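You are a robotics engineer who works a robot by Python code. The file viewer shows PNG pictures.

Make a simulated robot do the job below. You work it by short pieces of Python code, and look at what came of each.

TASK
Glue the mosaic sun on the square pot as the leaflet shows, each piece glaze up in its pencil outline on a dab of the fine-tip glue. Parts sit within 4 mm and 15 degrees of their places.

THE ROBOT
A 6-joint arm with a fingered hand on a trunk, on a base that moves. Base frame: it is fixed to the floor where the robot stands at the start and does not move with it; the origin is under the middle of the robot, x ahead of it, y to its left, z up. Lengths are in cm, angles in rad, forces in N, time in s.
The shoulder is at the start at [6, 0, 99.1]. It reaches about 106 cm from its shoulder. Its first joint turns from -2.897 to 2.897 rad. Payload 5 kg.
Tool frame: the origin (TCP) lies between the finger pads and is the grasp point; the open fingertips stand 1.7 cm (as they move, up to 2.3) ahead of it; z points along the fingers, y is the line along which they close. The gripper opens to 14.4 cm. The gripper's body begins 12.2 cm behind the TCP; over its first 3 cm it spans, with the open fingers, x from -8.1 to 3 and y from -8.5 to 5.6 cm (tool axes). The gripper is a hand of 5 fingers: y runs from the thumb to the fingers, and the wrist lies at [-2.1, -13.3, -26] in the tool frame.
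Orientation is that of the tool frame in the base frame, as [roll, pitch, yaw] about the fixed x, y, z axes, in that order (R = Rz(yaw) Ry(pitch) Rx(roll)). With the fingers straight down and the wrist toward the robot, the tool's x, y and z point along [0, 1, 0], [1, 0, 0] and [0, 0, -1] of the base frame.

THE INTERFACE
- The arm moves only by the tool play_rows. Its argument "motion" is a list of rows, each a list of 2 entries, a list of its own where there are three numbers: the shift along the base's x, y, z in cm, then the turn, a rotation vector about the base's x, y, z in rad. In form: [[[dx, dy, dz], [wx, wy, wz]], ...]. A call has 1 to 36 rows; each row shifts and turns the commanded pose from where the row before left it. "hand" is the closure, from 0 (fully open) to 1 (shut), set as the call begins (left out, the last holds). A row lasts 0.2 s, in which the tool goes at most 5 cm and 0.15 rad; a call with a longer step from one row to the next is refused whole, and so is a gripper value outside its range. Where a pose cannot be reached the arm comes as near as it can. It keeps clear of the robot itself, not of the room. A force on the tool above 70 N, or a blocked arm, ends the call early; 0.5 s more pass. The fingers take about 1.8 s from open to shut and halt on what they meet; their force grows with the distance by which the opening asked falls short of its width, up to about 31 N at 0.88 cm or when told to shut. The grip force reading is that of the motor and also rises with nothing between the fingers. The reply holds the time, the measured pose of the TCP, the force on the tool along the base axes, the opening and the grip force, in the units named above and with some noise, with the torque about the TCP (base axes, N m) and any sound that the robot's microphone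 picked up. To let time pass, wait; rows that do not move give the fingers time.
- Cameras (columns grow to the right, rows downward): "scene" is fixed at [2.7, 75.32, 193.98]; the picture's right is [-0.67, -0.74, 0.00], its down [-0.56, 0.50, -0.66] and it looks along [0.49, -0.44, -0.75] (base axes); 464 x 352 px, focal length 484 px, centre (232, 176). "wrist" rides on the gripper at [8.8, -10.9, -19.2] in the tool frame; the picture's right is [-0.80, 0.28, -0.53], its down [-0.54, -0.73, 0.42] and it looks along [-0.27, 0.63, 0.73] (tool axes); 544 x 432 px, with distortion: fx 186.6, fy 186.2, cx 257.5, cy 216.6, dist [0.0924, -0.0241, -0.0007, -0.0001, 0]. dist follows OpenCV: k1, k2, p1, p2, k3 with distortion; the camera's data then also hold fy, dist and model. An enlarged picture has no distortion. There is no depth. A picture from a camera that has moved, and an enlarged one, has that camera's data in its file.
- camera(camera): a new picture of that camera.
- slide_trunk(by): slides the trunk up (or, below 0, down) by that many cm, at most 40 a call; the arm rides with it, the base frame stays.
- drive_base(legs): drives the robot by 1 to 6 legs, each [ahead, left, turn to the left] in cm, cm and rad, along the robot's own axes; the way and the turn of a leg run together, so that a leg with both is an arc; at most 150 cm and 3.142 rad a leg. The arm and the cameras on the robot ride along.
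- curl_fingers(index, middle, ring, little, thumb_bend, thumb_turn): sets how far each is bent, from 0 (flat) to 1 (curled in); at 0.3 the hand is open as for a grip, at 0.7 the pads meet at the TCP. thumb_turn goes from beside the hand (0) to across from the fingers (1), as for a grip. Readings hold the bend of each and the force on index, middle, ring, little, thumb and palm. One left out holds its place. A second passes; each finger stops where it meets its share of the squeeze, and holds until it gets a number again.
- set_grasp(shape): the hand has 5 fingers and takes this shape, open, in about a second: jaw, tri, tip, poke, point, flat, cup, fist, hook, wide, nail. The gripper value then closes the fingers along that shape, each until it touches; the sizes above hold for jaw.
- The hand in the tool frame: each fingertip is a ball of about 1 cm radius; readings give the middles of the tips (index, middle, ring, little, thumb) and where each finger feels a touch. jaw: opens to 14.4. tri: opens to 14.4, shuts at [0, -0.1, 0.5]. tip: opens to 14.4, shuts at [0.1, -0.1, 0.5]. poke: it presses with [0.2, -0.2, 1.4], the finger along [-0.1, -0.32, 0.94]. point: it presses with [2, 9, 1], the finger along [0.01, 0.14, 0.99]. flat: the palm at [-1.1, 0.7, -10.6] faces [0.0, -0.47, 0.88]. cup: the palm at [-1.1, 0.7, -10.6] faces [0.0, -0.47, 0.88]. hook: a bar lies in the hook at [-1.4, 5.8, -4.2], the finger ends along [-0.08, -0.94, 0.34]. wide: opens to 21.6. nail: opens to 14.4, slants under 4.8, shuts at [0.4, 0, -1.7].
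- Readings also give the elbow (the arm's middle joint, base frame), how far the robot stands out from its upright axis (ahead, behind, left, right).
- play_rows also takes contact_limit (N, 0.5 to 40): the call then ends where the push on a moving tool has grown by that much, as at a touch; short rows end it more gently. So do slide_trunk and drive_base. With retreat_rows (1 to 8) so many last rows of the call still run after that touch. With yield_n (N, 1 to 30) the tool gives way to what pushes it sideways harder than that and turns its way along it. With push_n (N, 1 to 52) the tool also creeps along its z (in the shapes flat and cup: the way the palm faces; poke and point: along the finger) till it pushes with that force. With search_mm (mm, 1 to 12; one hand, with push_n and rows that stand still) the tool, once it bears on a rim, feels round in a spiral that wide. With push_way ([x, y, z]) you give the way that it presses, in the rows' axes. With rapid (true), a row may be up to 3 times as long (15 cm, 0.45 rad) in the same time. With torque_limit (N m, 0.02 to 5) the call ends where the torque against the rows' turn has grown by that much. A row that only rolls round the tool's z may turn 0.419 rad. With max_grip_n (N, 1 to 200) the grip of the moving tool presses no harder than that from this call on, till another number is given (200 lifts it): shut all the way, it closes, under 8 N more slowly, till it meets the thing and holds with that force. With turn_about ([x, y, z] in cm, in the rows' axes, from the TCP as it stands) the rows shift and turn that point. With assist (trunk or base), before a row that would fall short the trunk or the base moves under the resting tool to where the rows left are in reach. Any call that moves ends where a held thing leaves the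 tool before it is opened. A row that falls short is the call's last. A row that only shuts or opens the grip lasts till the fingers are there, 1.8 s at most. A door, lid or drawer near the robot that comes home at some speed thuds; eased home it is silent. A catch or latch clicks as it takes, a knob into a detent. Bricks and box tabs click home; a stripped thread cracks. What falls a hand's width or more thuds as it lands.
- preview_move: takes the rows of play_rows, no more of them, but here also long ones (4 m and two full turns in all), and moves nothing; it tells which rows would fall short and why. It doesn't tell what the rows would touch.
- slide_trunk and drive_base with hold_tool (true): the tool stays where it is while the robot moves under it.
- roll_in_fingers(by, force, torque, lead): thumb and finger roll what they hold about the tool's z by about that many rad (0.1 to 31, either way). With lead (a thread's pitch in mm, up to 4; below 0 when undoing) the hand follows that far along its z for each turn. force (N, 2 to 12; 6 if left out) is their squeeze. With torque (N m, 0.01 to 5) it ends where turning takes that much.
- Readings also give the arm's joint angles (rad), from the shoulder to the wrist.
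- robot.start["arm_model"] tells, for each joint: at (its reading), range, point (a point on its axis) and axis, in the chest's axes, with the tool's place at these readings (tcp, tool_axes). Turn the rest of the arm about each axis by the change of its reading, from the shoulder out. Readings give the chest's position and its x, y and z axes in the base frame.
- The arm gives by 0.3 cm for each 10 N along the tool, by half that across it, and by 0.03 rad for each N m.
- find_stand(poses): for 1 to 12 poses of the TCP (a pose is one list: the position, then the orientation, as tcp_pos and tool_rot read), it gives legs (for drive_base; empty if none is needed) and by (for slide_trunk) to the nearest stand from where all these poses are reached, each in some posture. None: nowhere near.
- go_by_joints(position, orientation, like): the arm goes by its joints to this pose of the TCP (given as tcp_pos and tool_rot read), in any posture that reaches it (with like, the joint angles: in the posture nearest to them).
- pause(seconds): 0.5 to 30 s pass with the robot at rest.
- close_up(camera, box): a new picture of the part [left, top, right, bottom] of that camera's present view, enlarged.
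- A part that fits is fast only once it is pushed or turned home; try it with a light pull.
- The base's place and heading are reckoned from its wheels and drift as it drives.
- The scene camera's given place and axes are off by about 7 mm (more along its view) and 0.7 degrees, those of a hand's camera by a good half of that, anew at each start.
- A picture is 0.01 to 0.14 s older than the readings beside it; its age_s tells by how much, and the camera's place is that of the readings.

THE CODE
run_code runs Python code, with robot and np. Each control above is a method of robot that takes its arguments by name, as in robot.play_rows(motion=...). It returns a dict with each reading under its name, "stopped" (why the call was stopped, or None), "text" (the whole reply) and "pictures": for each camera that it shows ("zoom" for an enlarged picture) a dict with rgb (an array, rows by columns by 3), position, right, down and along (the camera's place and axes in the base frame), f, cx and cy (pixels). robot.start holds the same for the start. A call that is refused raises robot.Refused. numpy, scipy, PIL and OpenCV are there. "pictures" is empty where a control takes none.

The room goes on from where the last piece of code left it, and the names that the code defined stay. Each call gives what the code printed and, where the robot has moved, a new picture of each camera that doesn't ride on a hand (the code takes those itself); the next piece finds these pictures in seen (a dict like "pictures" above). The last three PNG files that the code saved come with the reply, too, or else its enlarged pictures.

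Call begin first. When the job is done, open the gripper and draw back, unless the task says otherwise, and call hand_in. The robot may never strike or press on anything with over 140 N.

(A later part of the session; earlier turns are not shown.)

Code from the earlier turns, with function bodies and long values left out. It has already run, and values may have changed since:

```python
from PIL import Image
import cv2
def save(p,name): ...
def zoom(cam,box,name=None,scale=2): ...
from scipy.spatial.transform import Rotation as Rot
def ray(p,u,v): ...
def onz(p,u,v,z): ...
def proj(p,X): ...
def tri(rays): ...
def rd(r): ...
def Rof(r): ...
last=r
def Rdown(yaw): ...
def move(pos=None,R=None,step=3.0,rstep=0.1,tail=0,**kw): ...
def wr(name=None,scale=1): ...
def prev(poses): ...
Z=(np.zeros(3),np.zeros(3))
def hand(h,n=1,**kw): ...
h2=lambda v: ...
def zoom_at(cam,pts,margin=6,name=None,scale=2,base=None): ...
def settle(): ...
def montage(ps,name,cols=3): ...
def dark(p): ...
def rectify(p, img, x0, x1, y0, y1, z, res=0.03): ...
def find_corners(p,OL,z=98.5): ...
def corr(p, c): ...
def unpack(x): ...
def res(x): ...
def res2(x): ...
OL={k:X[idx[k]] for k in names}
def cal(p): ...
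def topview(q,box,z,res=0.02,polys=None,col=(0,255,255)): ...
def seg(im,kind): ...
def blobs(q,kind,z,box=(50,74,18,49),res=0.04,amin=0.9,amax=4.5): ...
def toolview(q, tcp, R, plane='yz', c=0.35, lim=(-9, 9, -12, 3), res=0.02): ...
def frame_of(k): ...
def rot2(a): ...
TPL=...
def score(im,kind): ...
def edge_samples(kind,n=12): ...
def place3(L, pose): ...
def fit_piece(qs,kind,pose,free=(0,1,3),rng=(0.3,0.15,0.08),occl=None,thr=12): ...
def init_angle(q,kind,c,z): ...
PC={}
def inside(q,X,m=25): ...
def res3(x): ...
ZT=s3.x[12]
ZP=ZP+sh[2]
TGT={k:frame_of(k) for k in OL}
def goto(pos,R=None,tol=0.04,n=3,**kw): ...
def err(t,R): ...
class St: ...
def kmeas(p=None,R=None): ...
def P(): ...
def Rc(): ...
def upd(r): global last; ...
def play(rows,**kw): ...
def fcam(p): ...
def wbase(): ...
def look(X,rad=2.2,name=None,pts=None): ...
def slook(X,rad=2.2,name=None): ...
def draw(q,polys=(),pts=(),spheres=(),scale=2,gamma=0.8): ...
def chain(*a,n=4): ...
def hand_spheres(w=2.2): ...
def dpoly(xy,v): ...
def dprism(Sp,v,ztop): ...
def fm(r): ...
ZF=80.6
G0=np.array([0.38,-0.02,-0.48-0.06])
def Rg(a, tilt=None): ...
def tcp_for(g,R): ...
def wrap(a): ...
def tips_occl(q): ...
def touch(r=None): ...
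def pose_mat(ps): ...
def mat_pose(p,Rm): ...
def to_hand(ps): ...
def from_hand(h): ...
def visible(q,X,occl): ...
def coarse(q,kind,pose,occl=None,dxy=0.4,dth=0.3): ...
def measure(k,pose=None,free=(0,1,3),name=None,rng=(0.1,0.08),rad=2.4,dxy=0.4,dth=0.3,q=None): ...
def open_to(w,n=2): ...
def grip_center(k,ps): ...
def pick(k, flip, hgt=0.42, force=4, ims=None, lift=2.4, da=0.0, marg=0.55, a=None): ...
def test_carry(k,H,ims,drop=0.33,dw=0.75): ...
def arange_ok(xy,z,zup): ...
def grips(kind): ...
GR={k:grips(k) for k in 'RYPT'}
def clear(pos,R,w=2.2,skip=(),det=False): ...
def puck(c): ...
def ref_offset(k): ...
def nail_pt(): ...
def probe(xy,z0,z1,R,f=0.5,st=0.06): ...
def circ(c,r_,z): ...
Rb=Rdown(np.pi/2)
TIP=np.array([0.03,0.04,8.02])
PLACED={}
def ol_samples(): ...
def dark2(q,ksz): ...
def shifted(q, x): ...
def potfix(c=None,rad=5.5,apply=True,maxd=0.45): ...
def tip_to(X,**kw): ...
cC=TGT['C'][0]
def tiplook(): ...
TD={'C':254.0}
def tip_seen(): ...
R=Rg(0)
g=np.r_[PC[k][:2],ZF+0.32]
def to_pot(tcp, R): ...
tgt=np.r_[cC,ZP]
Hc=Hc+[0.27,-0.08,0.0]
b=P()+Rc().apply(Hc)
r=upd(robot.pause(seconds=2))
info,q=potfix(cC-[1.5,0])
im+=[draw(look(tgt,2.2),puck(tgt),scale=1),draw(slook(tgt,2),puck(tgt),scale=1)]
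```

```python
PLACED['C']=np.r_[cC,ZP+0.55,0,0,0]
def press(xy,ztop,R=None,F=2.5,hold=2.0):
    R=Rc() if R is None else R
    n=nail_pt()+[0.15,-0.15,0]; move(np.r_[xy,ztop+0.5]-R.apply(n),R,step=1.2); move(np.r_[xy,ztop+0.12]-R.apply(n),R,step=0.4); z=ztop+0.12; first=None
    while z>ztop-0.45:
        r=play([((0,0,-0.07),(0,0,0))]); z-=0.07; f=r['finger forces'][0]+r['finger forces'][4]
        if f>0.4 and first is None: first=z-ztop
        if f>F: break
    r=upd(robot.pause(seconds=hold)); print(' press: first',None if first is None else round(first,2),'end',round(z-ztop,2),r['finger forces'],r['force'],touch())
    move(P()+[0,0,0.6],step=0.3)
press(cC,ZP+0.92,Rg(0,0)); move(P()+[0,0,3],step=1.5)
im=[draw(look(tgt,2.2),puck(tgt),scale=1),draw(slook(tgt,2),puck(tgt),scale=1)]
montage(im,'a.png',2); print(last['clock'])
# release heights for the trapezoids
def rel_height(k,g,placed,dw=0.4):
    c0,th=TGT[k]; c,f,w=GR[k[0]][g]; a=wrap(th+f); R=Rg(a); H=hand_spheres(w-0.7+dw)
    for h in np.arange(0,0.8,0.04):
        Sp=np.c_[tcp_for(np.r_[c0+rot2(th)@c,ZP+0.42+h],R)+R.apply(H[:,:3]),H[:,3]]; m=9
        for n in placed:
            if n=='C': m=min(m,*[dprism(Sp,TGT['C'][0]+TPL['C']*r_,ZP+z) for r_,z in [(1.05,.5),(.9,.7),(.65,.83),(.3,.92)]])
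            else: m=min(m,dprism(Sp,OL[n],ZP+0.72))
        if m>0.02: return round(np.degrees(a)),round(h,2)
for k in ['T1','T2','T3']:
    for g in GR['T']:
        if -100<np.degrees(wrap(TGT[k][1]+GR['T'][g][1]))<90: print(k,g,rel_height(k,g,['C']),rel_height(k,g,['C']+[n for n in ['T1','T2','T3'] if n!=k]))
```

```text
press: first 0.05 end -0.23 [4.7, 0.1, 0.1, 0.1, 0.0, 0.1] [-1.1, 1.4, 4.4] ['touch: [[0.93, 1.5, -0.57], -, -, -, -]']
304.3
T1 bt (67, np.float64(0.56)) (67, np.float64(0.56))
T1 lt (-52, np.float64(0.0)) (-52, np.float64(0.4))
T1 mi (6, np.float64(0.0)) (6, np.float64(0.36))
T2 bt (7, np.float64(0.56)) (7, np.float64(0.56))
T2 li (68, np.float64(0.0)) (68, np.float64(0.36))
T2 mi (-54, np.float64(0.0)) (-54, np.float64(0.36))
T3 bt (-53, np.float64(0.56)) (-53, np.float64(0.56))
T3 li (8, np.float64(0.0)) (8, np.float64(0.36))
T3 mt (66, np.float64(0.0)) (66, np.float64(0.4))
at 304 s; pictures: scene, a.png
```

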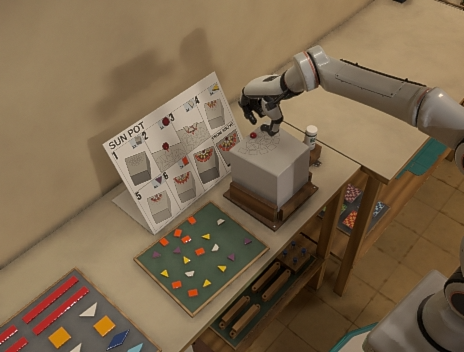

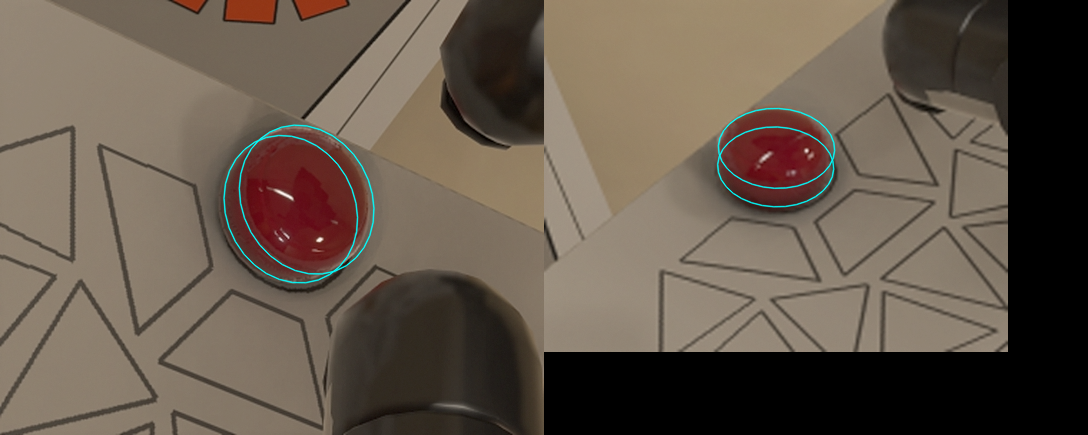

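```python
def grip_pose(k,ps,gn,hgt=0.42):
    kind=k[0].upper(); c,f,w=GR[kind][gn]
    da,gx=(-0.055,0.28) if (kind=='R' or (kind=='T' and gn[0]=='b')) else ((-0.1,0.3) if gn[1]=='t' else (0.0,0.33))
    R=Rg(wrap(ps[3]+f+da)); g=np.r_[ps[:2]+rot2(ps[3])@c,ZF+hgt]
    return g-R.apply([gx,-0.04,G0[2]]),R,w
def pick(k,gn,hgt=0.42,force=4,ims=None,lift=2.4,marg=0.55):
    ims=[] if ims is None else ims; ps=PC[k]; t,R,w=grip_pose(k,ps,gn,hgt)
    print('pick',k,gn,round(np.degrees(wrap(ps[3]+GR[k[0].upper()][gn][1]))),clear(t,R,w+marg-0.6,skip=(k,)))
    hv=1-(w+marg-0.45)/14.4
    if P()[2]>100: 
        if P()[1]<24: move([min(P()[0],66),27,104.5],Rg(0),step=4)
        move([min(t[0],67),max(t[1],25),92],R,step=4,hand=hv)
    else: move([P()[0],P()[1],max(P()[2],85)],step=2); move(np.r_[t[:2],85],R,hand=hv)
    r=move(t+[0,0,2.2],R,step=2.5)
    assert np.linalg.norm(P()-t-[0,0,2.2])<0.5 and (Rc()*R.inv()).magnitude()<0.02, 'not there'
    for dz in (0.7,0):
        ps,info,im=measure(k,ps); assert info['n']>=10 and info['rms']<0.015,info
        t,R,w=grip_pose(k,ps,gn,hgt); r=move(t+[0,0,dz],R,step=0.75)
    print(' seen',(ps-PC[k])[[0,1,3]].round(2),info,'w',last['width'],touch()); PC[k]=ps
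    ps,info,im=measure(k,ps); ims.append(im)
    r=hand(1.0,3,max_grip_n=force)
    ps2,info,im=measure(k,ps); ims.append(im); print(' closed',r['width'],touch(),(ps2-ps)[[0,1,3]].round(2),info); H=to_hand(ps2)
    r=move(P()+[0,0,lift],step=0.6); pp=from_hand(H); ps3,info,im=measure(k,pp); ims.append(im)
    print(' lifted',r['width'],r['stopped'],touch(),(ps3-pp)[[0,1,3]].round(2),info)
    return to_hand(ps3)
move(P()+[0,0,1.5])
ims=[]; k='t3'; H=pick(k,'lt',ims=ims); montage(ims,'a.png',3)
```

```text
pick t3 lt 33 {'y5': 0.22, 'y2': 1.4, 'y3': 1.81, 'r6': 1.87}
 seen [ 0.06 -0.14  0.  ] {'n': 25, 'of': 48, 'rms': 0.002, 'grow': 0.005} w 2.1 []
 closed 1.34 ['touch: [[0.57, 1.01, -0.79], -, -, -, [0.33, -1.26, -0.77]]'] [-0.02  0.04  0.06] {'n': 20, 'of': 48, 'rms': 0.002, 'grow': -0.002}
 lifted 1.3 None ['touch: [[0.57, 0.98, -0.66], -, -, -, [0.27, -1.08, -0.7]]'] [-0.02  0.1   0.03] {'n': 22, 'of': 48, 'rms': 0.003, 'grow': -0.016}
at 315 s; pictures: scene, a.png
```

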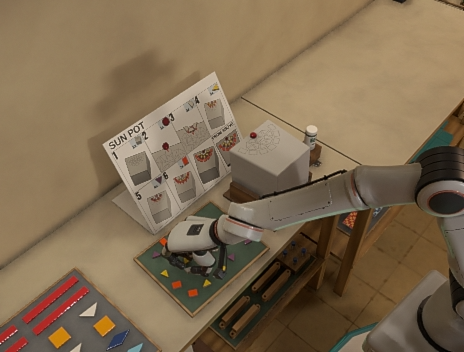

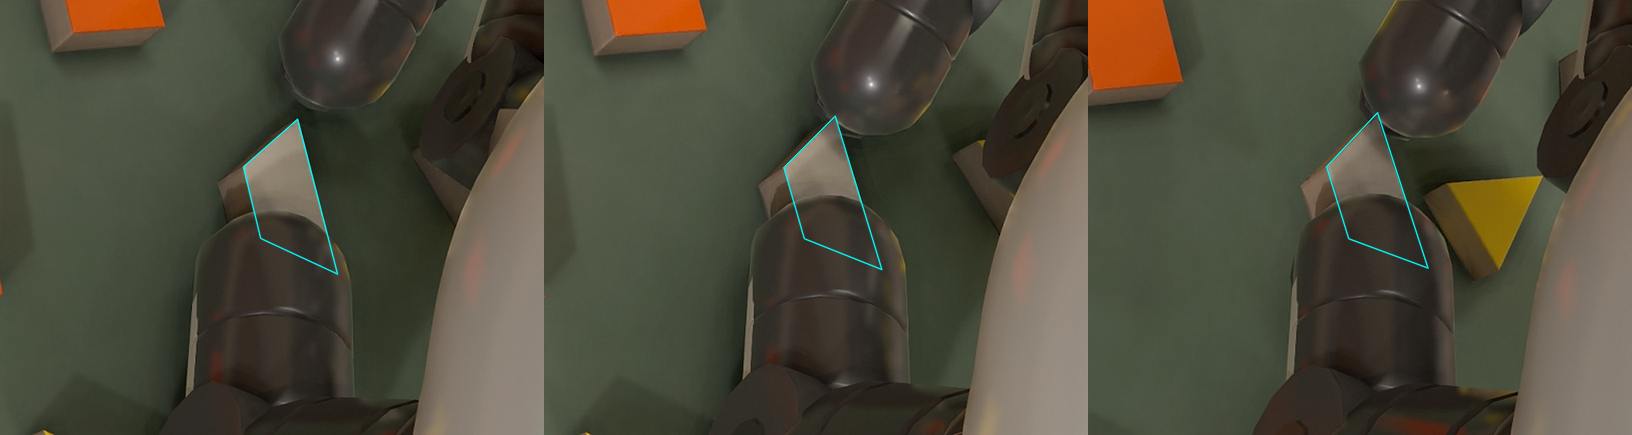

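```python
ims=[]; test_carry(k,H,ims,drop=0.3); montage(ims,'a.png',2)
```

```text
carried 1.28 [-0.02 -0.06  0.01] {'n': 21, 'of': 48, 'rms': 0.003, 'grow': -0.014} ['touch: [[0.59, 0.98, -0.6], -, -, -, [0.38, -1.16, -0.72]]']
2.16 [0.47, 2.05, -1.56] [0.3, -2.21, -1.76]
landed [ 0.01  0.01 -0.  ] {'n': 28, 'of': 48, 'rms': 0.002, 'grow': 0.005}
[-0.07  0.01 -0.  ] {'n': 29, 'of': 48, 'rms': 0.001, 'grow': 0.006}
at 326 s; pictures: scene, a.png
```

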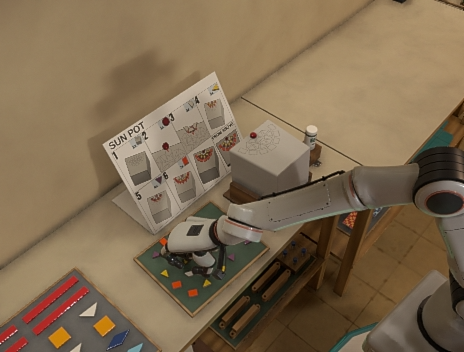

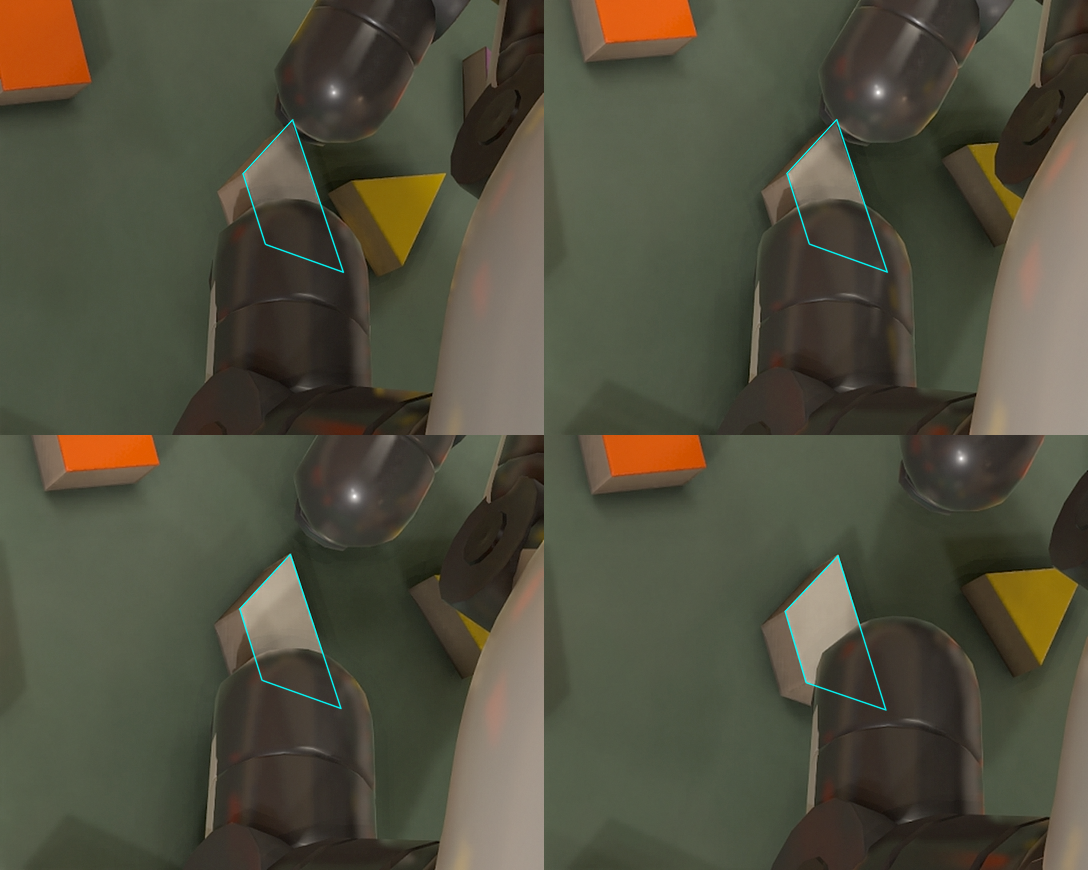

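```python
ims=[]; k='t1'; move(P()+[0,0,4]); move([64,29,87],Rg(np.radians(-60))); H=pick(k,'mi',ims=ims)
p_=P(); R_=Rc(); move(p_+[-2,5,4]); move(p_+[-4,8,14],Rot.from_rotvec([0,0,0.8])*R_); move(p_+[-1,4,4],R_); r=move(p_+[0,2,0],R_,step=2)
pp=from_hand(H); ps3,info,im0=measure(k,pp); print('carried',r['width'],(ps3-pp)[[0,1,3]].round(2),info,touch()); H=to_hand(ps3); ims.append(im0)
montage(ims,'a.png',2)
```

```text
pick t1 mi -63 {'y1': 0.52, 'rim': 0.7, 't2': 1.83, 'cradle': 2.05}
 seen [ 0.01  0.01 -0.01] {'n': 37, 'of': 48, 'rms': 0.004, 'grow': 0.002} w 2.3 []
 closed 1.31 ['touch: [[0.51, 0.98, -0.62], -, -, -, [0.72, -1.2, -0.73]]'] [ 0.09  0.2  -0.16] {'n': 30, 'of': 48, 'rms': 0.002, 'grow': 0.007}
 lifted 1.3 None ['touch: [[0.67, 0.98, -0.81], -, -, -, [0.6, -1.16, -0.7]]'] [ 0.01  0.01 -0.02] {'n': 27, 'of': 48, 'rms': 0.003, 'grow': 0.005}
carried 1.29 [-0.03 -0.   -0.02] {'n': 29, 'of': 48, 'rms': 0.005, 'grow': 0.0} ['touch: [[0.53, 0.91, -0.53], -, -, -, [0.67, -1.25, -0.78]]']
at 343 s; pictures: scene, a.png
```

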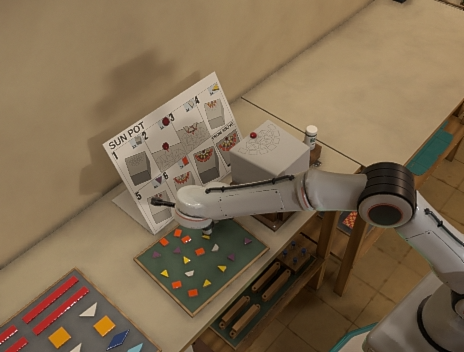

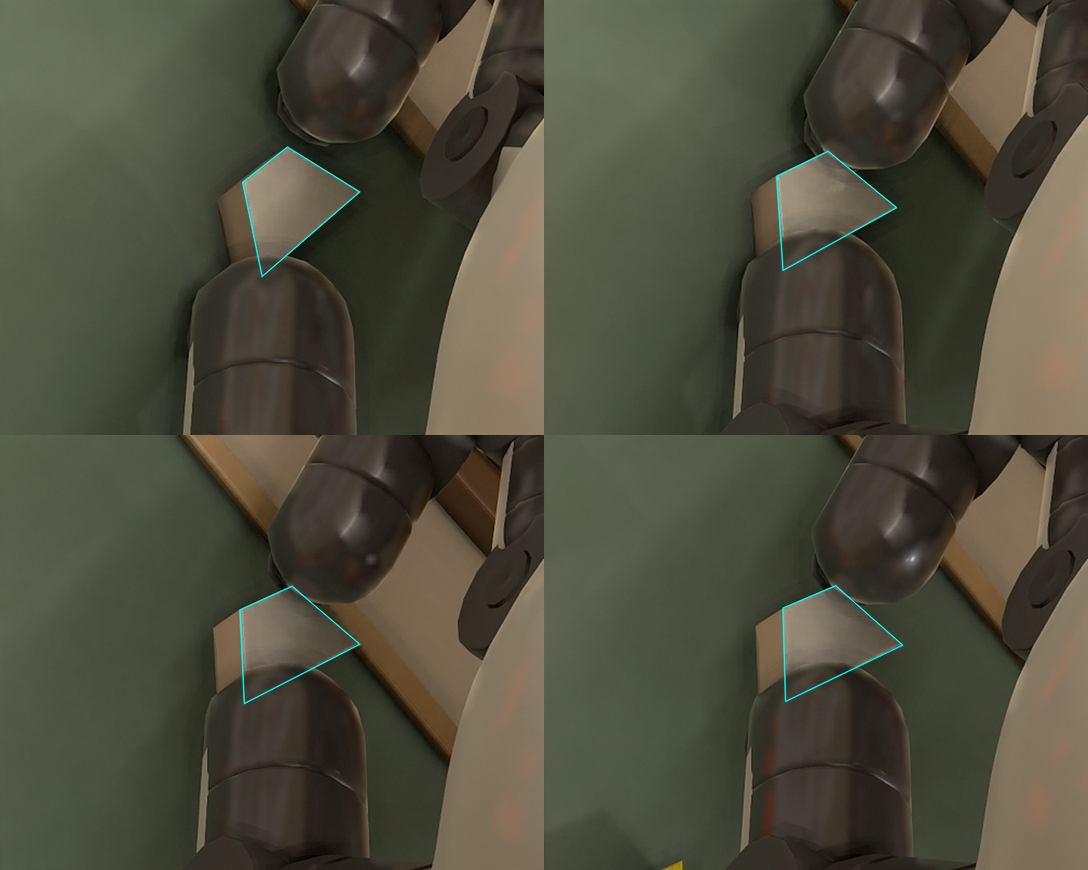

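```python
def grip_pose(k,ps,gn,hgt=0.42):
    kind=k[0].upper(); c,f,w=GR[kind][gn]
    da,gx=(-0.03,0.25) if (kind=='R' or (kind=='T' and gn[0]=='b')) else ((-0.13,0.3) if gn[1]=='t' else (0.16,0.3))
    R=Rg(wrap(ps[3]+f+da)); g=np.r_[ps[:2]+rot2(ps[3])@c,ZF+hgt]
    return g-R.apply([gx,-0.06,G0[2]]),R,w
def putdown(k,H):
    pp=from_hand(H); move(P()+[0,0,ZT+0.12-pp[2]],step=0.5); pp=from_hand(H); open_to(last['width']+0.75,3); move(P()+[0,0,1.6],step=0.6)
    pp[2]=ZT; pp[4:]=0; ps,info,im=measure(k,pp); print('put',(ps-pp)[[0,1,3]].round(2),info); PC[k]=ps
putdown(k,H)
GL=np.array([68.92,-16.22])
def find_tip(q,X):
    # dark nozzle end against the light bottle and pot: returns a ray through the tip
    uv=proj(q,X)[0]; g=cv2.cvtColor(q['rgb'],cv2.COLOR_RGB2GRAY); return uv
def get_glue():
    if P()[2]<100: move([P()[0],P()[1]+(2 if P()[1]<24 else 0),P()[2]+5],step=2.5); move([min(P()[0],65),max(P()[1],27),104.5],Rg(0),step=4)
    else: move([P()[0],P()[1],104.5],step=2)
    move([66,-16,106],Rb,step=4); upd(robot.set_grasp(shape='tri'))
    gp=np.r_[GL[0]-0.18,GL[1],89.6]; move(gp+[0,0,6],Rb,step=3.5,hand=1-6/14.4); 
    if last['width']>7.5: open_to(6,2)
    r=move(gp,Rb,step=1.2,contact_limit=4); assert not r['stopped']
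    r=hand(1.0,4,max_grip_n=4); print('bottle',r['width'],r['finger forces'],touch()); assert 2.3<r['width']<3.6
    r=move(P()+[0,0,3],step=0.75); r=move([P()[0],P()[1],ZP+4+8],step=3,tail=2); print(' weight',r.get('mean force'),r['width'])
get_glue()
c=TGT['T1'][0]; tip_to(np.r_[c,ZP+4]); tip_to(np.r_[c,ZP+2.0],step=1); info,q=potfix(c-[1.5,0]); print(info)
X=P()+Rc().apply(TIP); qa_=look(X,1.0); sa_=slook(X,1.6); montage([draw(qa_,[],[X],scale=1),draw(sa_,[],[X],scale=1)],'a.png',2); print(last['clock'])
```

```text
put [ 0.01  0.   -0.01] {'n': 34, 'of': 48, 'rms': 0.001, 'grow': 0.005}
bottle 2.98 [1.5, 1.2, 0.0, 0.0, 2.6, 0.0] ['touch: [[0.75, 1.39, 0.62], [-0.97, 1.65, 0.61], -, -, [-0.06, -1.77, 0.4]]']
 weight [-0.45, -0.07, -0.02] 3.03
{'x': [-0.06, -0.01, 0.04], 'r': [-0.0, -0.001, -0.003], 'n': 552, 'of': 589, 'rms': 0.001, 'good': True}
368.0
at 368 s; pictures: scene, a.png
```

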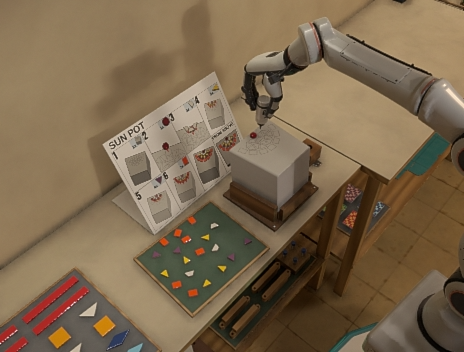

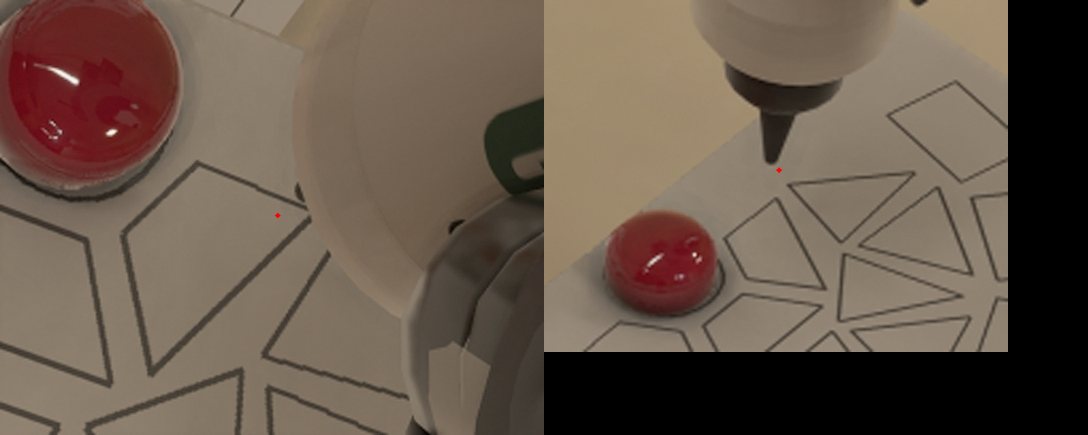

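```python
def locate_tip(show=None):
    global TIP
    X=P()+Rc().apply(TIP); s=slook(X,1.6); g=cv2.GaussianBlur(s['rgb'],(0,0),1).astype(int)
    m=((g.max(2)<78)&(g[...,0]-g[...,1]<22)).astype(np.uint8); m=cv2.morphologyEx(m,cv2.MORPH_OPEN,cv2.getStructuringElement(cv2.MORPH_ELLIPSE,(7,7)))
    n,lab=cv2.connectedComponents(m); u0=proj(s,X)[0]; u1=proj(s,X+[0,0,1.6])[0]; ax=(u0-u1)/np.linalg.norm(u0-u1)
    yy,xx=np.nonzero(m); pts=np.c_[xx,yy]; l=lab[tuple(pts[np.linalg.norm(pts-u1,axis=1).argmin()][::-1])]; pts=pts[lab[yy,xx]==l]
    al=pts@ax; e=pts[al>al.max()-7].mean(0); 
    o,d=ray(s,*e); Xn=o+d*((X[2]-o[2])/d[2]); new=Rc().inv().apply(Xn-P()); print(' tip',new.round(2)); 
    assert np.linalg.norm(new[:2])<1.2
    TIP=new
    if show is not None: show+= [draw(s,[],[Xn],scale=1),draw(look(Xn,1.0),[],[Xn],scale=1)]
def dab_center(k):
    c,th=TGT[k]; return c+rot2(th)@{'T':[-0.05,0],'Y':[-0.08,0],'P':[0,0],'R':[0,0]}[k[0]]
def dab(k,ims=None,h=0.2):
    c=dab_center(k); tip_to(np.r_[c,ZP+1.8],step=2); info,q=potfix(c+[-0.5,1.5],rad=5); 
    locate_tip(); tip_to(np.r_[c,ZP+0.8],step=0.7); info,q=potfix(c+[-0.5,1.5],rad=5); print(k,info)
    r=tip_to(np.r_[c,ZP+h],step=0.35,tail=2); TD[k]=r['clock']; print(' ',r['force'],r['clock'])
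    move(P()+[0,0,1.8-h],step=0.8)
    if ims is not None: ims.append(draw(slook(np.r_[c,ZP],1.6),[],[np.r_[c,ZP+0.05]],scale=1))
ims=[]; locate_tip(ims); dab('T1',ims); montage(ims,'a.png',3)
```

```text
tip [-0.03  0.32  8.02]
 tip [-0.04  0.32  8.02]
T1 {'x': [0.05, -0.01, -0.01], 'r': [-0.001, -0.001, 0.004], 'n': 517, 'of': 565, 'rms': 0.001, 'good': True}
  [-0.8, -0.5, -0.9] 370.2
at 371 s; pictures: scene, a.png
```

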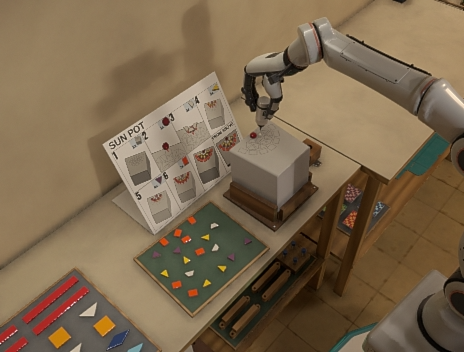

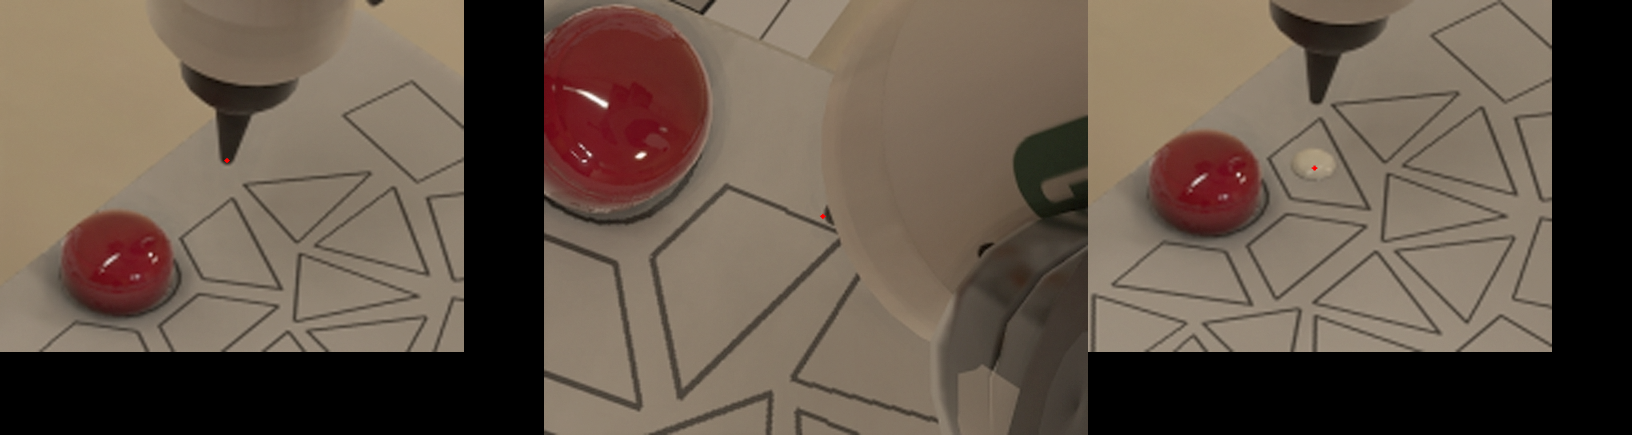

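```python
def put_glue(ims=None):
    move([P()[0],P()[1],ZP+4+8],step=2); tip_to(np.r_[GL,ZP+4],step=4); 
    base=np.r_[TIP[:2]*0.5+np.array([0,0.09]),0]
    t=np.r_[GL-Rb.apply(base)[:2],96]; move(t,Rb,step=3.5)
    r=move(np.r_[t[:2],92.4],Rb,step=1.2,contact_limit=2.5); assert not r['stopped']
    r=move(np.r_[t[:2],89.72],Rb,step=0.45,contact_limit=2.5,tail=2); print(' seat',P().round(2),r['stopped'],r.get('mean force'),r['force']); assert P()[2]<90.0
    open_to(6,2); move(P()+[0,0,6],step=2)
    if ims is not None: ims.append(draw(look([68.9,-16.2,88],4),[circ(GL,1.82,z) for z in (92.0,86)],scale=1))
    move([66,-15,104.5],step=4); upd(robot.set_grasp(shape='nail'))
def hand_target(K_,H,h):
    # tool pose that puts the held piece level-ish over outline K_, its underside h above the pot
    c,th=TGT[K_]; pp=from_hand(H); d=wrap(th-pp[3])
    if K_[0]=='R' and abs(wrap(np.arctan2(*Rc().apply([0,1,0])[1::-1])+d-APL))>np.pi/2: d=wrap(d+np.pi)
    a=np.arctan2(*Rc().apply([0,1,0])[1::-1])+d; R=Rg(a)
    return np.r_[c,ZP+0.73+h]-R.apply(H[0]),R
def carry(k,K_,H,ims):
    t,R=hand_target(K_,H,1.6)
    move(P()+[0,2 if P()[1]<25 else 0,4],step=2.5); p=P()
    move([min(p[0],66),max(p[1],26),104.5],Rg(0.5*(np.arctan2(*Rc().apply([0,1,0])[1::-1])+np.arctan2(*R.apply([0,1,0])[1::-1]))),step=3.5); move(np.r_[t[:2],104.0],R,step=3.5); move(t,R,step=1.5)
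    assert np.linalg.norm(P()-t)<0.5 and (Rc()*R.inv()).magnitude()<0.02, 'not there'
    return align(k,K_,H,ims)
def align(k,K_,H,ims):
    info,q=potfix(TGT[K_][0]+Rc().apply([1.5,0,0])[:2],rad=5); assert info and info['good'],info
    pp=from_hand(H); ps,i2,im=measure(k,pp,dxy=0.28,dth=0.18); H=to_hand(ps); c,th=TGT[K_]
    print(' align',info['x'],info['n'],'| in hand',(ps-pp)[[0,1,3]].round(2),i2,'| off',(ps[:2]-c).round(2),'h',round(ps[2]-0.73-ZP,2),round(np.degrees(wrap(ps[3]-th)),1),last['width'],touch())
    ims.append(draw(measure.q,[place3(TPL[K_[0]],ps),OL[K_]],scale=1)); align.info=i2; return H
ims=[]; dab('T3',ims); ims.append(draw(slook(tgt,2),puck(tgt),scale=1)); put_glue(ims)
k='t3'; H=pick(k,'lt'); PC.pop(k); H=carry(k,'T1',H,ims); ims.append(draw(slook(np.r_[TGT['T1'][0],ZP+1],3),[place3(TPL['T'],from_hand(H))],scale=1))
montage(ims,'a.png',3); print(last['clock'])
```

```text
tip [-0.04  0.31  8.02]
T3 {'x': [-0.02, -0.09, 0.03], 'r': [-0.002, 0.001, 0.005], 'n': 408, 'of': 522, 'rms': 0.001, 'good': True}
  [-0.3, 1.4, -1.4] 373.6
!! stopped in row 8: the force on the tool changed by as much as was asked; the commanded pose now lies on the row's line, as far along as the tool got []
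 seat [ 68.81 -16.19  89.87] stopped in row 8: the force on the tool changed by as much as was asked; the commanded pose now lies on the row's line, as far along as the tool got [0.75, 0.21, 1.69] [0.4, 0.7, 0.2]
pick t3 lt 38 {'y5': 0.23, 'y2': 1.34, 'y3': 1.83, 'r6': 1.85}
 seen [ 0.05 -0.04 -0.  ] {'n': 25, 'of': 48, 'rms': 0.002, 'grow': 0.009} w 2.35 []
 closed 1.4 ['touch: [[0.46, 1.06, -0.66], -, -, -, [0.14, -1.22, -0.73]]'] [ 0.   -0.05  0.01] {'n': 21, 'of': 48, 'rms': 0.002, 'grow': 0.003}
 lifted 1.41 None ['touch: [[0.41, 0.98, -0.72], -, -, -, [0.07, -1.21, -0.68]]'] [-0.   -0.01  0.01] {'n': 20, 'of': 48, 'rms': 0.002, 'grow': 0.007}
 align [-0.01, -0.01, 0.02] 247 | in hand [ 0.18  0.21 -0.1 ] {'n': 3, 'of': 48, 'rms': 0.013, 'grow': 0.0} | off [0.09 0.17] h 1.56 -5.8 1.35 ['touch: [[0.41, 0.96, -0.64], -, -, -, [0.0, -1.12, -0.76]]']
405.6
at 406 s; pictures: scene, a.png
```

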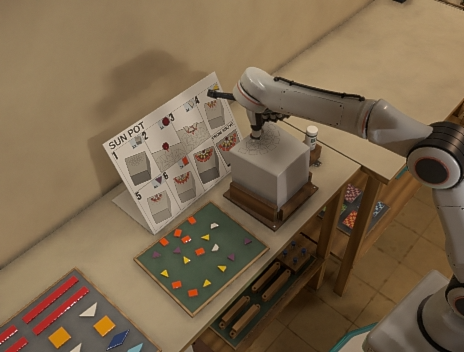

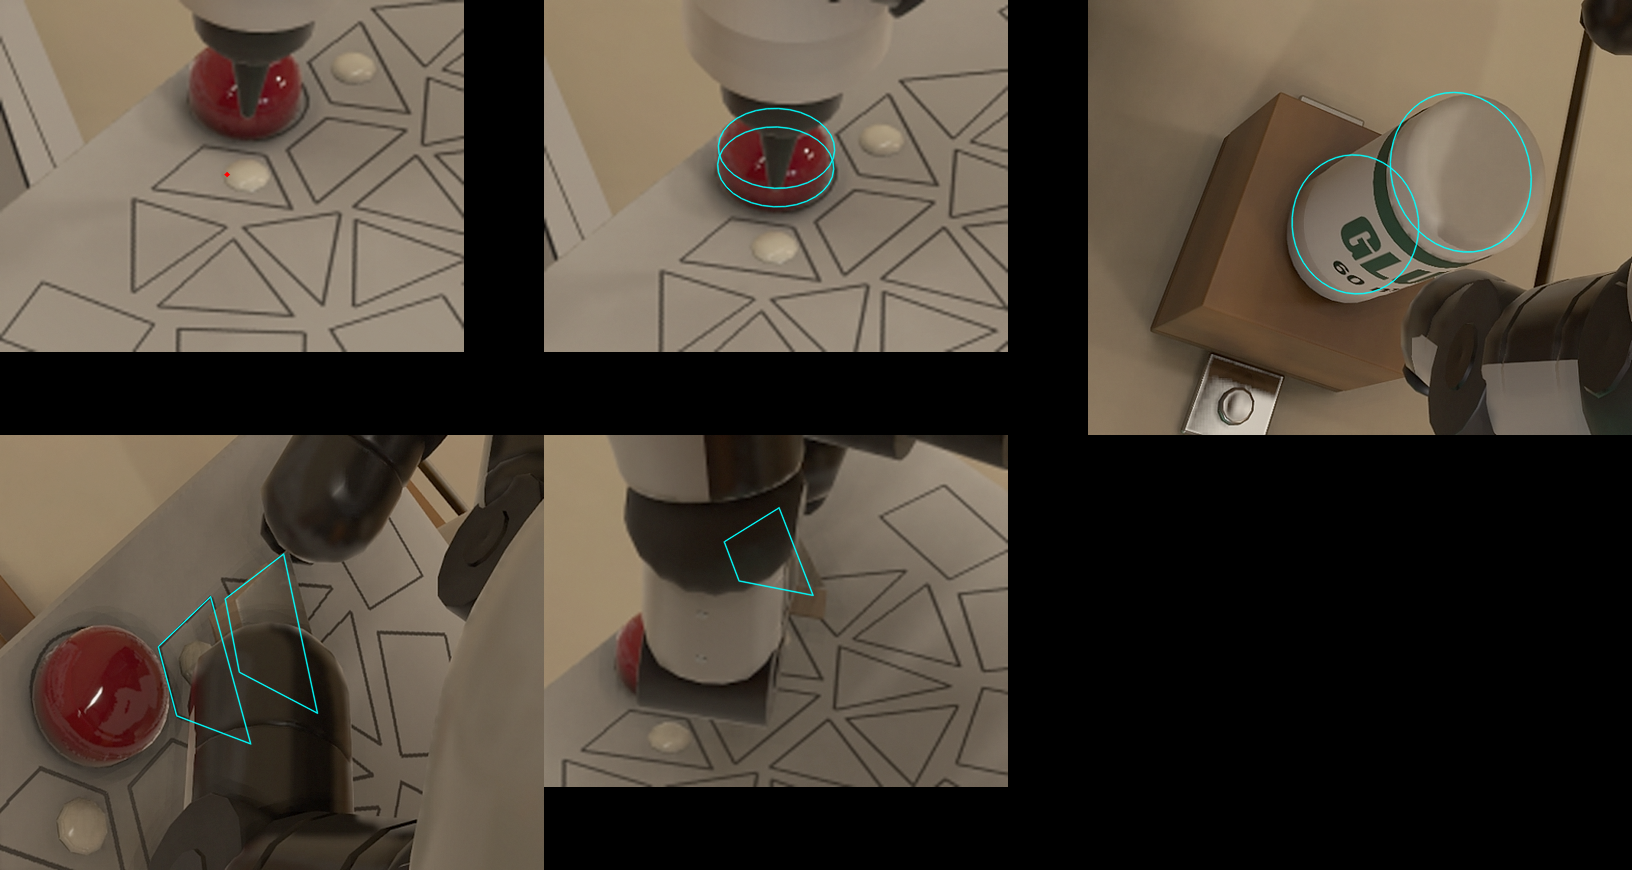

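```python
pp=from_hand(H); pp[[0,1,3]]-=np.array([0.18,0.21,-0.1]); H=to_hand(pp)
q=look(pp,1.8)
def stretch(q):
    o=dict(q); f=q['rgb'].astype(float); lo,hi=np.percentile(f,[8,99.5]); o['rgb']=np.clip((f-lo)/(hi-lo)*255,0,255).astype(np.uint8); return o
f=cv2.GaussianBlur(q['rgb'].astype(np.float32),(0,0),1.0); ch=(f[...,0]-f[...,2])/(f.sum(2)+1); lo,hi=np.percentile(ch,[2,98]); ch=np.clip((ch-lo)/(hi-lo)*255,0,255).astype(np.uint8)
q2=dict(q); q2['rgb']=np.dstack([ch]*3)
montage([draw(stretch(q),scale=1,gamma=1),draw(stretch(q),[place3(TPL['T'],pp)],scale=1,gamma=1),draw(q2,scale=1,gamma=1)],'a.png',3)
```

```text
at 406 s; pictures: a.png
```

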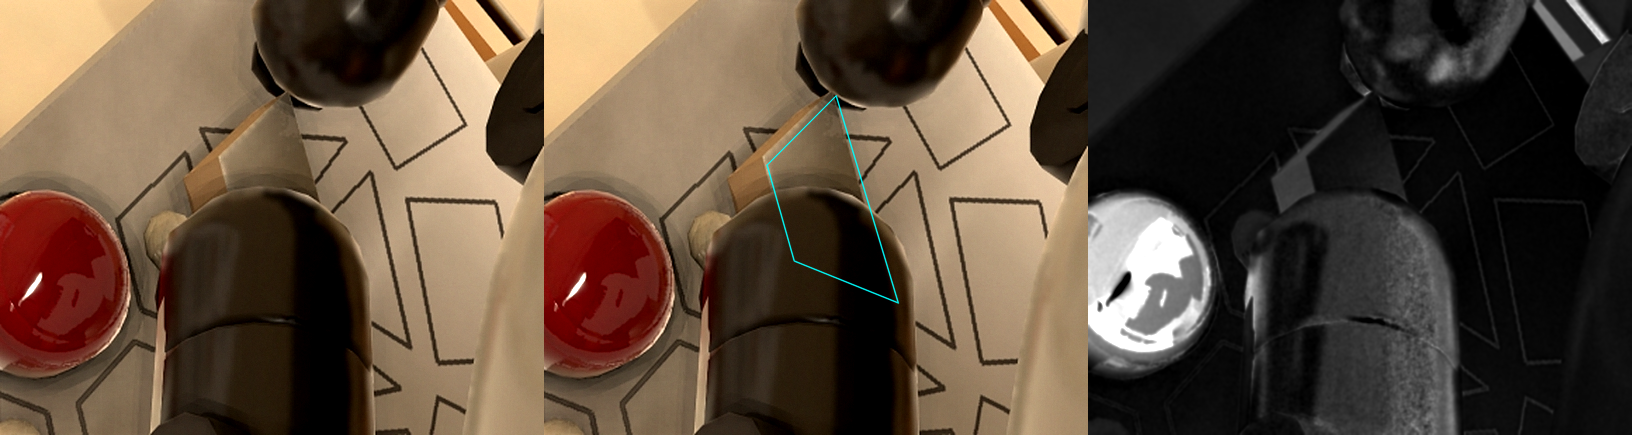

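```python
chm=(f[...,0]-f[...,2])/(f.sum(2)+1); print([chm[y,x].round(3) for x,y in [(270,160),(205,185),(350,170),(100,120),(255,140)]])
ONPOT=[False]; CTOP=float(chm[160,270])
_score=score
def score(im,kind):
    if kind=='T' and ONPOT[0]:
        f=cv2.GaussianBlur(im.astype(np.float32),(0,0),1.0); ch=(f[...,0]-f[...,2])/(f.sum(2)+1); return -np.clip(np.abs(ch-CTOP),0,0.025)*2500
    return _score(im,kind)
ONPOT[0]=True
ps,i2,im=measure('t3',pp,dxy=0.2,dth=0.12); print((ps-pp).round(2),i2); Image.fromarray(draw(stretch(measure.q),[place3(TPL['T'],ps)],scale=2,gamma=1)).save('a.png')
```

```text
[np.float32(0.137), np.float32(0.211), np.float32(0.11), np.float32(0.108), np.float32(0.118)]
[ 0.09  0.   -0.    0.01  0.    0.  ] {'n': 18, 'of': 48, 'rms': 0.006, 'grow': 0.017}
at 406 s; pictures: a.png
```

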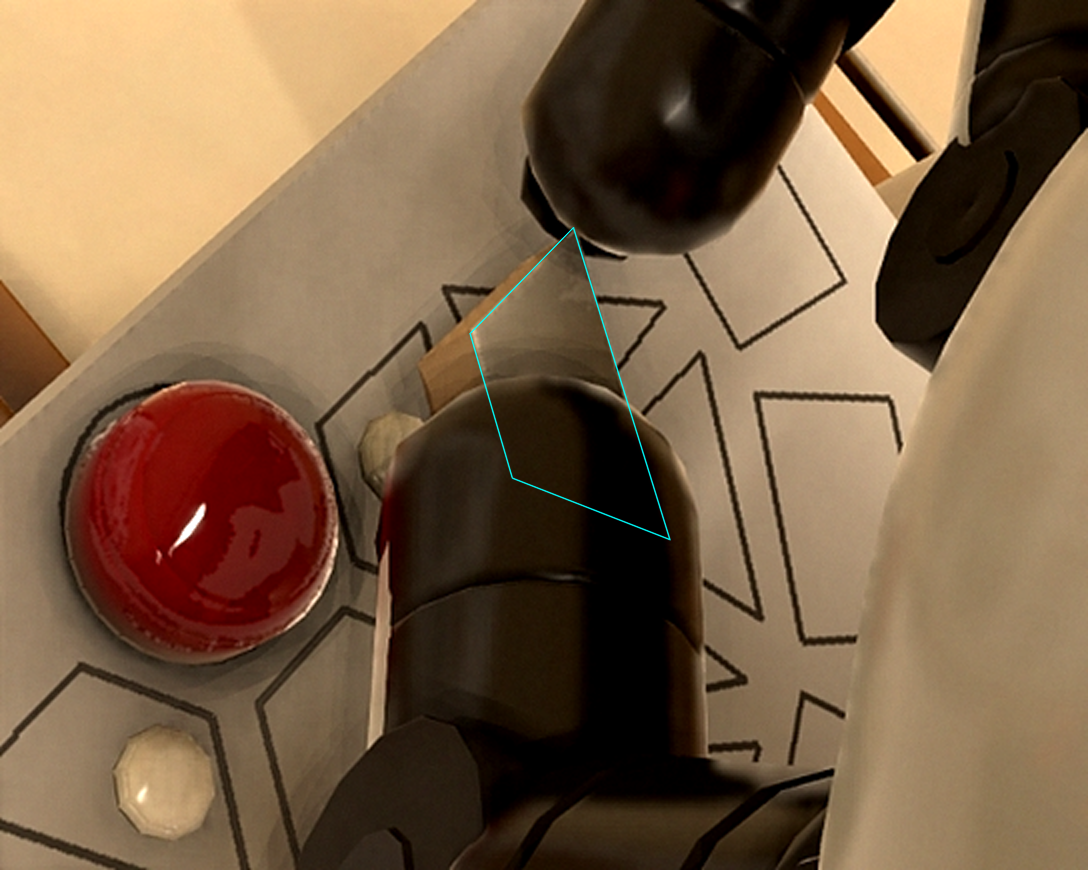

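```python
H=to_hand(ps)
def align(k,K_,H,ims,quiet=False):
    ONPOT[0]=True
    info,q=potfix(TGT[K_][0]+Rc().apply([1.5,0,0])[:2],rad=5); assert info and info['good'],info
    pp=from_hand(H); ps,i2,im=measure(k,pp,dxy=0.24,dth=0.15); ONPOT[0]=False; c,th=TGT[K_]
    okf=i2['n']>=10 and i2['rms']<0.013
    if okf: H=to_hand(ps)
    else: print(' FIT REJECTED',i2); ps=pp
    e=wrap(ps[3]-th); e=wrap(2*e)/2 if K_[0]=='R' else e
    print(' align',info['x'],info['n'],'| hand',(ps-pp)[[0,1,3]].round(2),i2['n'],i2['rms'],i2['grow'],'| off',(ps[:2]-c).round(2),'h',round(ps[2]-0.73-ZP,2),round(np.degrees(e),1),last['width'])
    if ims is not None: ims.append(draw(measure.q,[place3(TPL[K_[0]],ps),OL[K_]],scale=1))
    align.ok=okf; align.off=ps[:2]-c; align.h=ps[2]-0.73-ZP; return H
def shift_to(K_,H,h,step=0.4,tail=1):
    return move(np.r_[TGT[K_][0],ZP+0.73+h]-Rc().apply(H[0]),step=step,tail=tail)
def seat(k,K_,H,hrel,ims):
    t,R=hand_target(K_,H,hrel+0.55); move(t,R,step=0.6,tail=1); H=align(k,K_,H,None)
    shift_to(K_,H,hrel+0.2); H=align(k,K_,H,None)
    r=shift_to(K_,H,hrel); H=align(k,K_,H,None)
    for i in range(2):
        if np.linalg.norm(align.off)<0.09 and align.h<hrel+0.1: break
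        r=shift_to(K_,H,hrel); H=align(k,K_,H,None)
    ims.append(draw(measure.q,[place3(TPL[K_[0]],from_hand(H)),OL[K_]],scale=1))
    print(' force',r['force'],r['finger forces'],touch()); assert np.linalg.norm(align.off)<0.2
    return H
def check(K_,ims=None,pose=None):
    ONPOT[0]=True; c,th=TGT[K_]; p0=np.r_[c,ZP+0.73,th,0,0] if pose is None else pose
    info,q=potfix(c+Rc().apply([1.5,0,0])[:2],rad=5); ps,i2,im=measure(K_,p0,dxy=0.36,dth=0.24); ONPOT[0]=False
    print(' check',K_,'off',(ps[:2]-c).round(2),round(np.degrees(wrap(ps[3]-th)),1),i2,info and info['good'])
    if ims is not None: ims.append(draw(measure.q,[place3(TPL[K_[0]],ps),OL[K_]],scale=1))
    return ps,i2
def release(k,K_,H,ims):
    c,th=TGT[K_]; r=open_to(last['width']+0.7,2); print(' released at',r['clock'],'glue age',round(r['clock']-TD[K_]))
    PLACED[K_]=np.r_[c,ZP+0.73,th,0,0]
    move(P()+[0,0,1.3],step=0.5); ps,i2=check(K_,ims)
    if i2['n']>=10 and i2['rms']<0.013: PLACED[K_]=ps
    return ps
H=seat('t3','T1',H,0.05,ims:=[]); ps=release('t3','T1',H,ims); montage(ims,'a.png',2)
```

```text
align [0.06, 0.03, 0.11] 199 | hand [0.01 0.   0.  ] 18 0.006 0.009 | off [0.08 0.03] h 0.72 0.1 1.35
 align [-0.01, -0.02, 0.12] 189 | hand [-0.05 -0.1   0.06] 21 0.005 0.009 | off [-0.06 -0.13] h 0.38 3.4 1.39
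 align [0.04, 0.0, 0.18] 177 | hand [-0.01 -0.19  0.08] 17 0.005 -0.009 | off [ 0.03 -0.19] h 0.26 8.3 1.45
 FIT REJECTED {'n': 17, 'of': 48, 'rms': 0.013, 'grow': -0.049}
 align [-0.01, -0.1, 0.06] 159 | hand [0. 0. 0.] 17 0.013 -0.049 | off [-0.02 -0.12] h 0.13 8.3 1.49
 align [-0.05, -0.06, 0.05] 158 | hand [ 0.11 -0.15  0.  ] 14 0.004 -0.023 | off [ 0.06 -0.23] h 0.12 8.3 1.46
 force [-3.1, -5.7, 9.7] [7.0, 0.0, 0.0, 0.0, 17.7, 0.0] ['touch: [[0.36, 1.2, -0.44], -, -, -, [0.6, -1.26, -0.98]]']
Traceback (most recent call last):
  File "code75", line 37, in <module>
    H=seat('t3','T1',H,0.05,ims:=[]); ps=release('t3','T1',H,ims); montage(ims,'a.png',2)
  File "code75", line 23, in seat
    print(' force',r['force'],r['finger forces'],touch()); assert np.linalg.norm(align.off)<0.2
                                                                  ^^^^^^^^^^^^^^^^^^^^^^^^^^^^^
AssertionError
at 409 s; pictures: scene, 932_zoom.png, 934_zoom.png, 935_zoom.png
```

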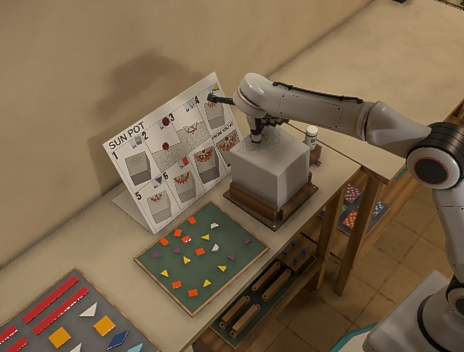

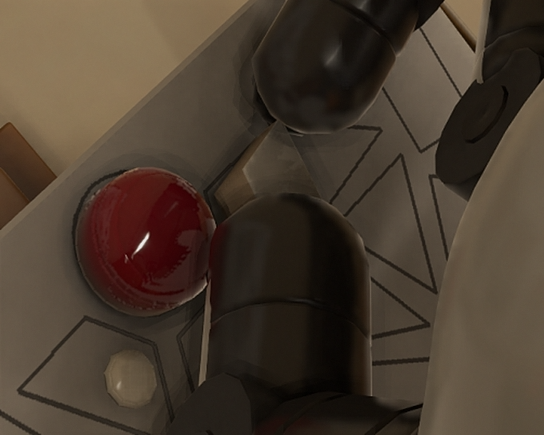

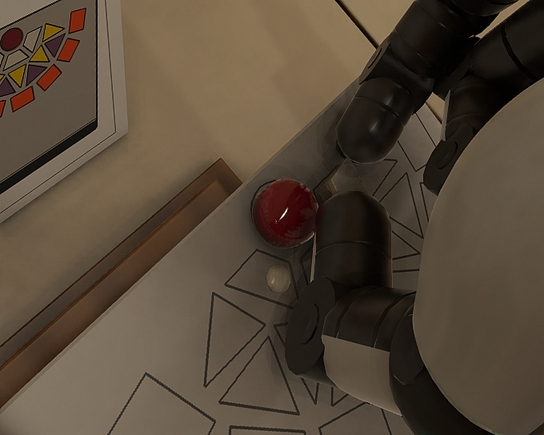

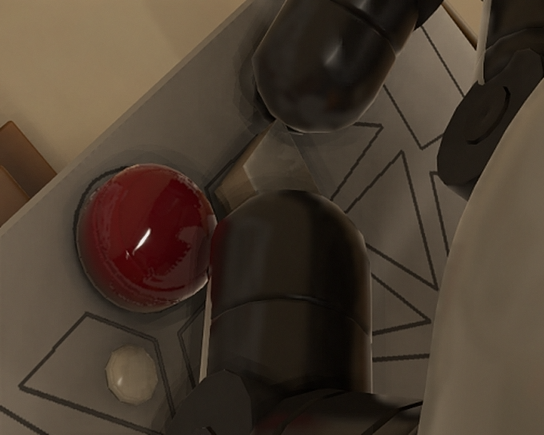

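```python
print(last['text']); pp=from_hand(H); print(pp,P(),H[0])
q=look(pp,1.8); s=slook(np.r_[TGT['T1'][0],ZP],2.5)
Hs=hand_spheres(last['width']); tf=P()+Rc().apply(last['fingertips'][4]); print('thumb',tf,np.linalg.norm(tf[:2]-cC),tf[2]-ZP)
bot=pp.copy(); bot[2]-=0.73
montage([draw(stretch(q),scale=1,gamma=.8),draw(stretch(q),[place3(TPL['T'],pp),OL['T1'],OL['C']],scale=1,gamma=.8),draw(s,[OL['T1'],OL['C']],scale=1)],'a.png',3)
```

```text
clock: 409.1
tcp_pos: [73.08, 2.07, 99.1]
tool_rot: [3.098, -0.007, 0.503]
force: [-3.1, -5.7, 9.7]
ft_torque: [0.21, -0.03, 0.05]
width: 1.46
finger_force: 4.2
shape: nail
bend: [0.73, 0.98, 1.0, 1.0, 0.51, 1.0]
finger forces: [7.0, 0.0, 0.0, 0.0, 17.7, 0.0]
fingertips: [[0.46, 1.85, -1.45], [-1.21, -0.52, -7.83], [-3.58, -0.88, -8.87], [-5.15, -0.88, -9.52], [0.15, -1.71, -2.04]]
touch: [[0.36, 1.2, -0.44], -, -, -, [0.6, -1.26, -0.98]]
joint angles: [-0.23, 0.445, 0.0, 1.337, -1.126, 1.461, 1.08]
elbow: [24.21, 4.33, 129.32]
joints allow a turn about the tool's z of: [0.873, -2.793]
trunk travel left (down, up): [-39.9, 19.1]
robot x, y, heading: [0.07, -0.15, -0.002]
stands out: [78.3, 31.9, 31.9, 31.9]
chest position: [0.04, 0.03, 98.92]
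chest axes: [[1.0, -0.0001, -0.0006], [0.0001, 1.0, -0.0002], [0.0006, 0.0002, 1.0]]
[72.96594724  2.41017587 99.66711182  1.16846313  0.00320746 -0.0035458 ] [72.99155628  2.01002486 98.81036901] [ 0.17390959 -0.3252627  -0.87105943]
thumb [ 72.2503339    3.65388355 100.77417092] 1.5526985798001571 1.9585871948781772
at 409 s; pictures: a.png
```

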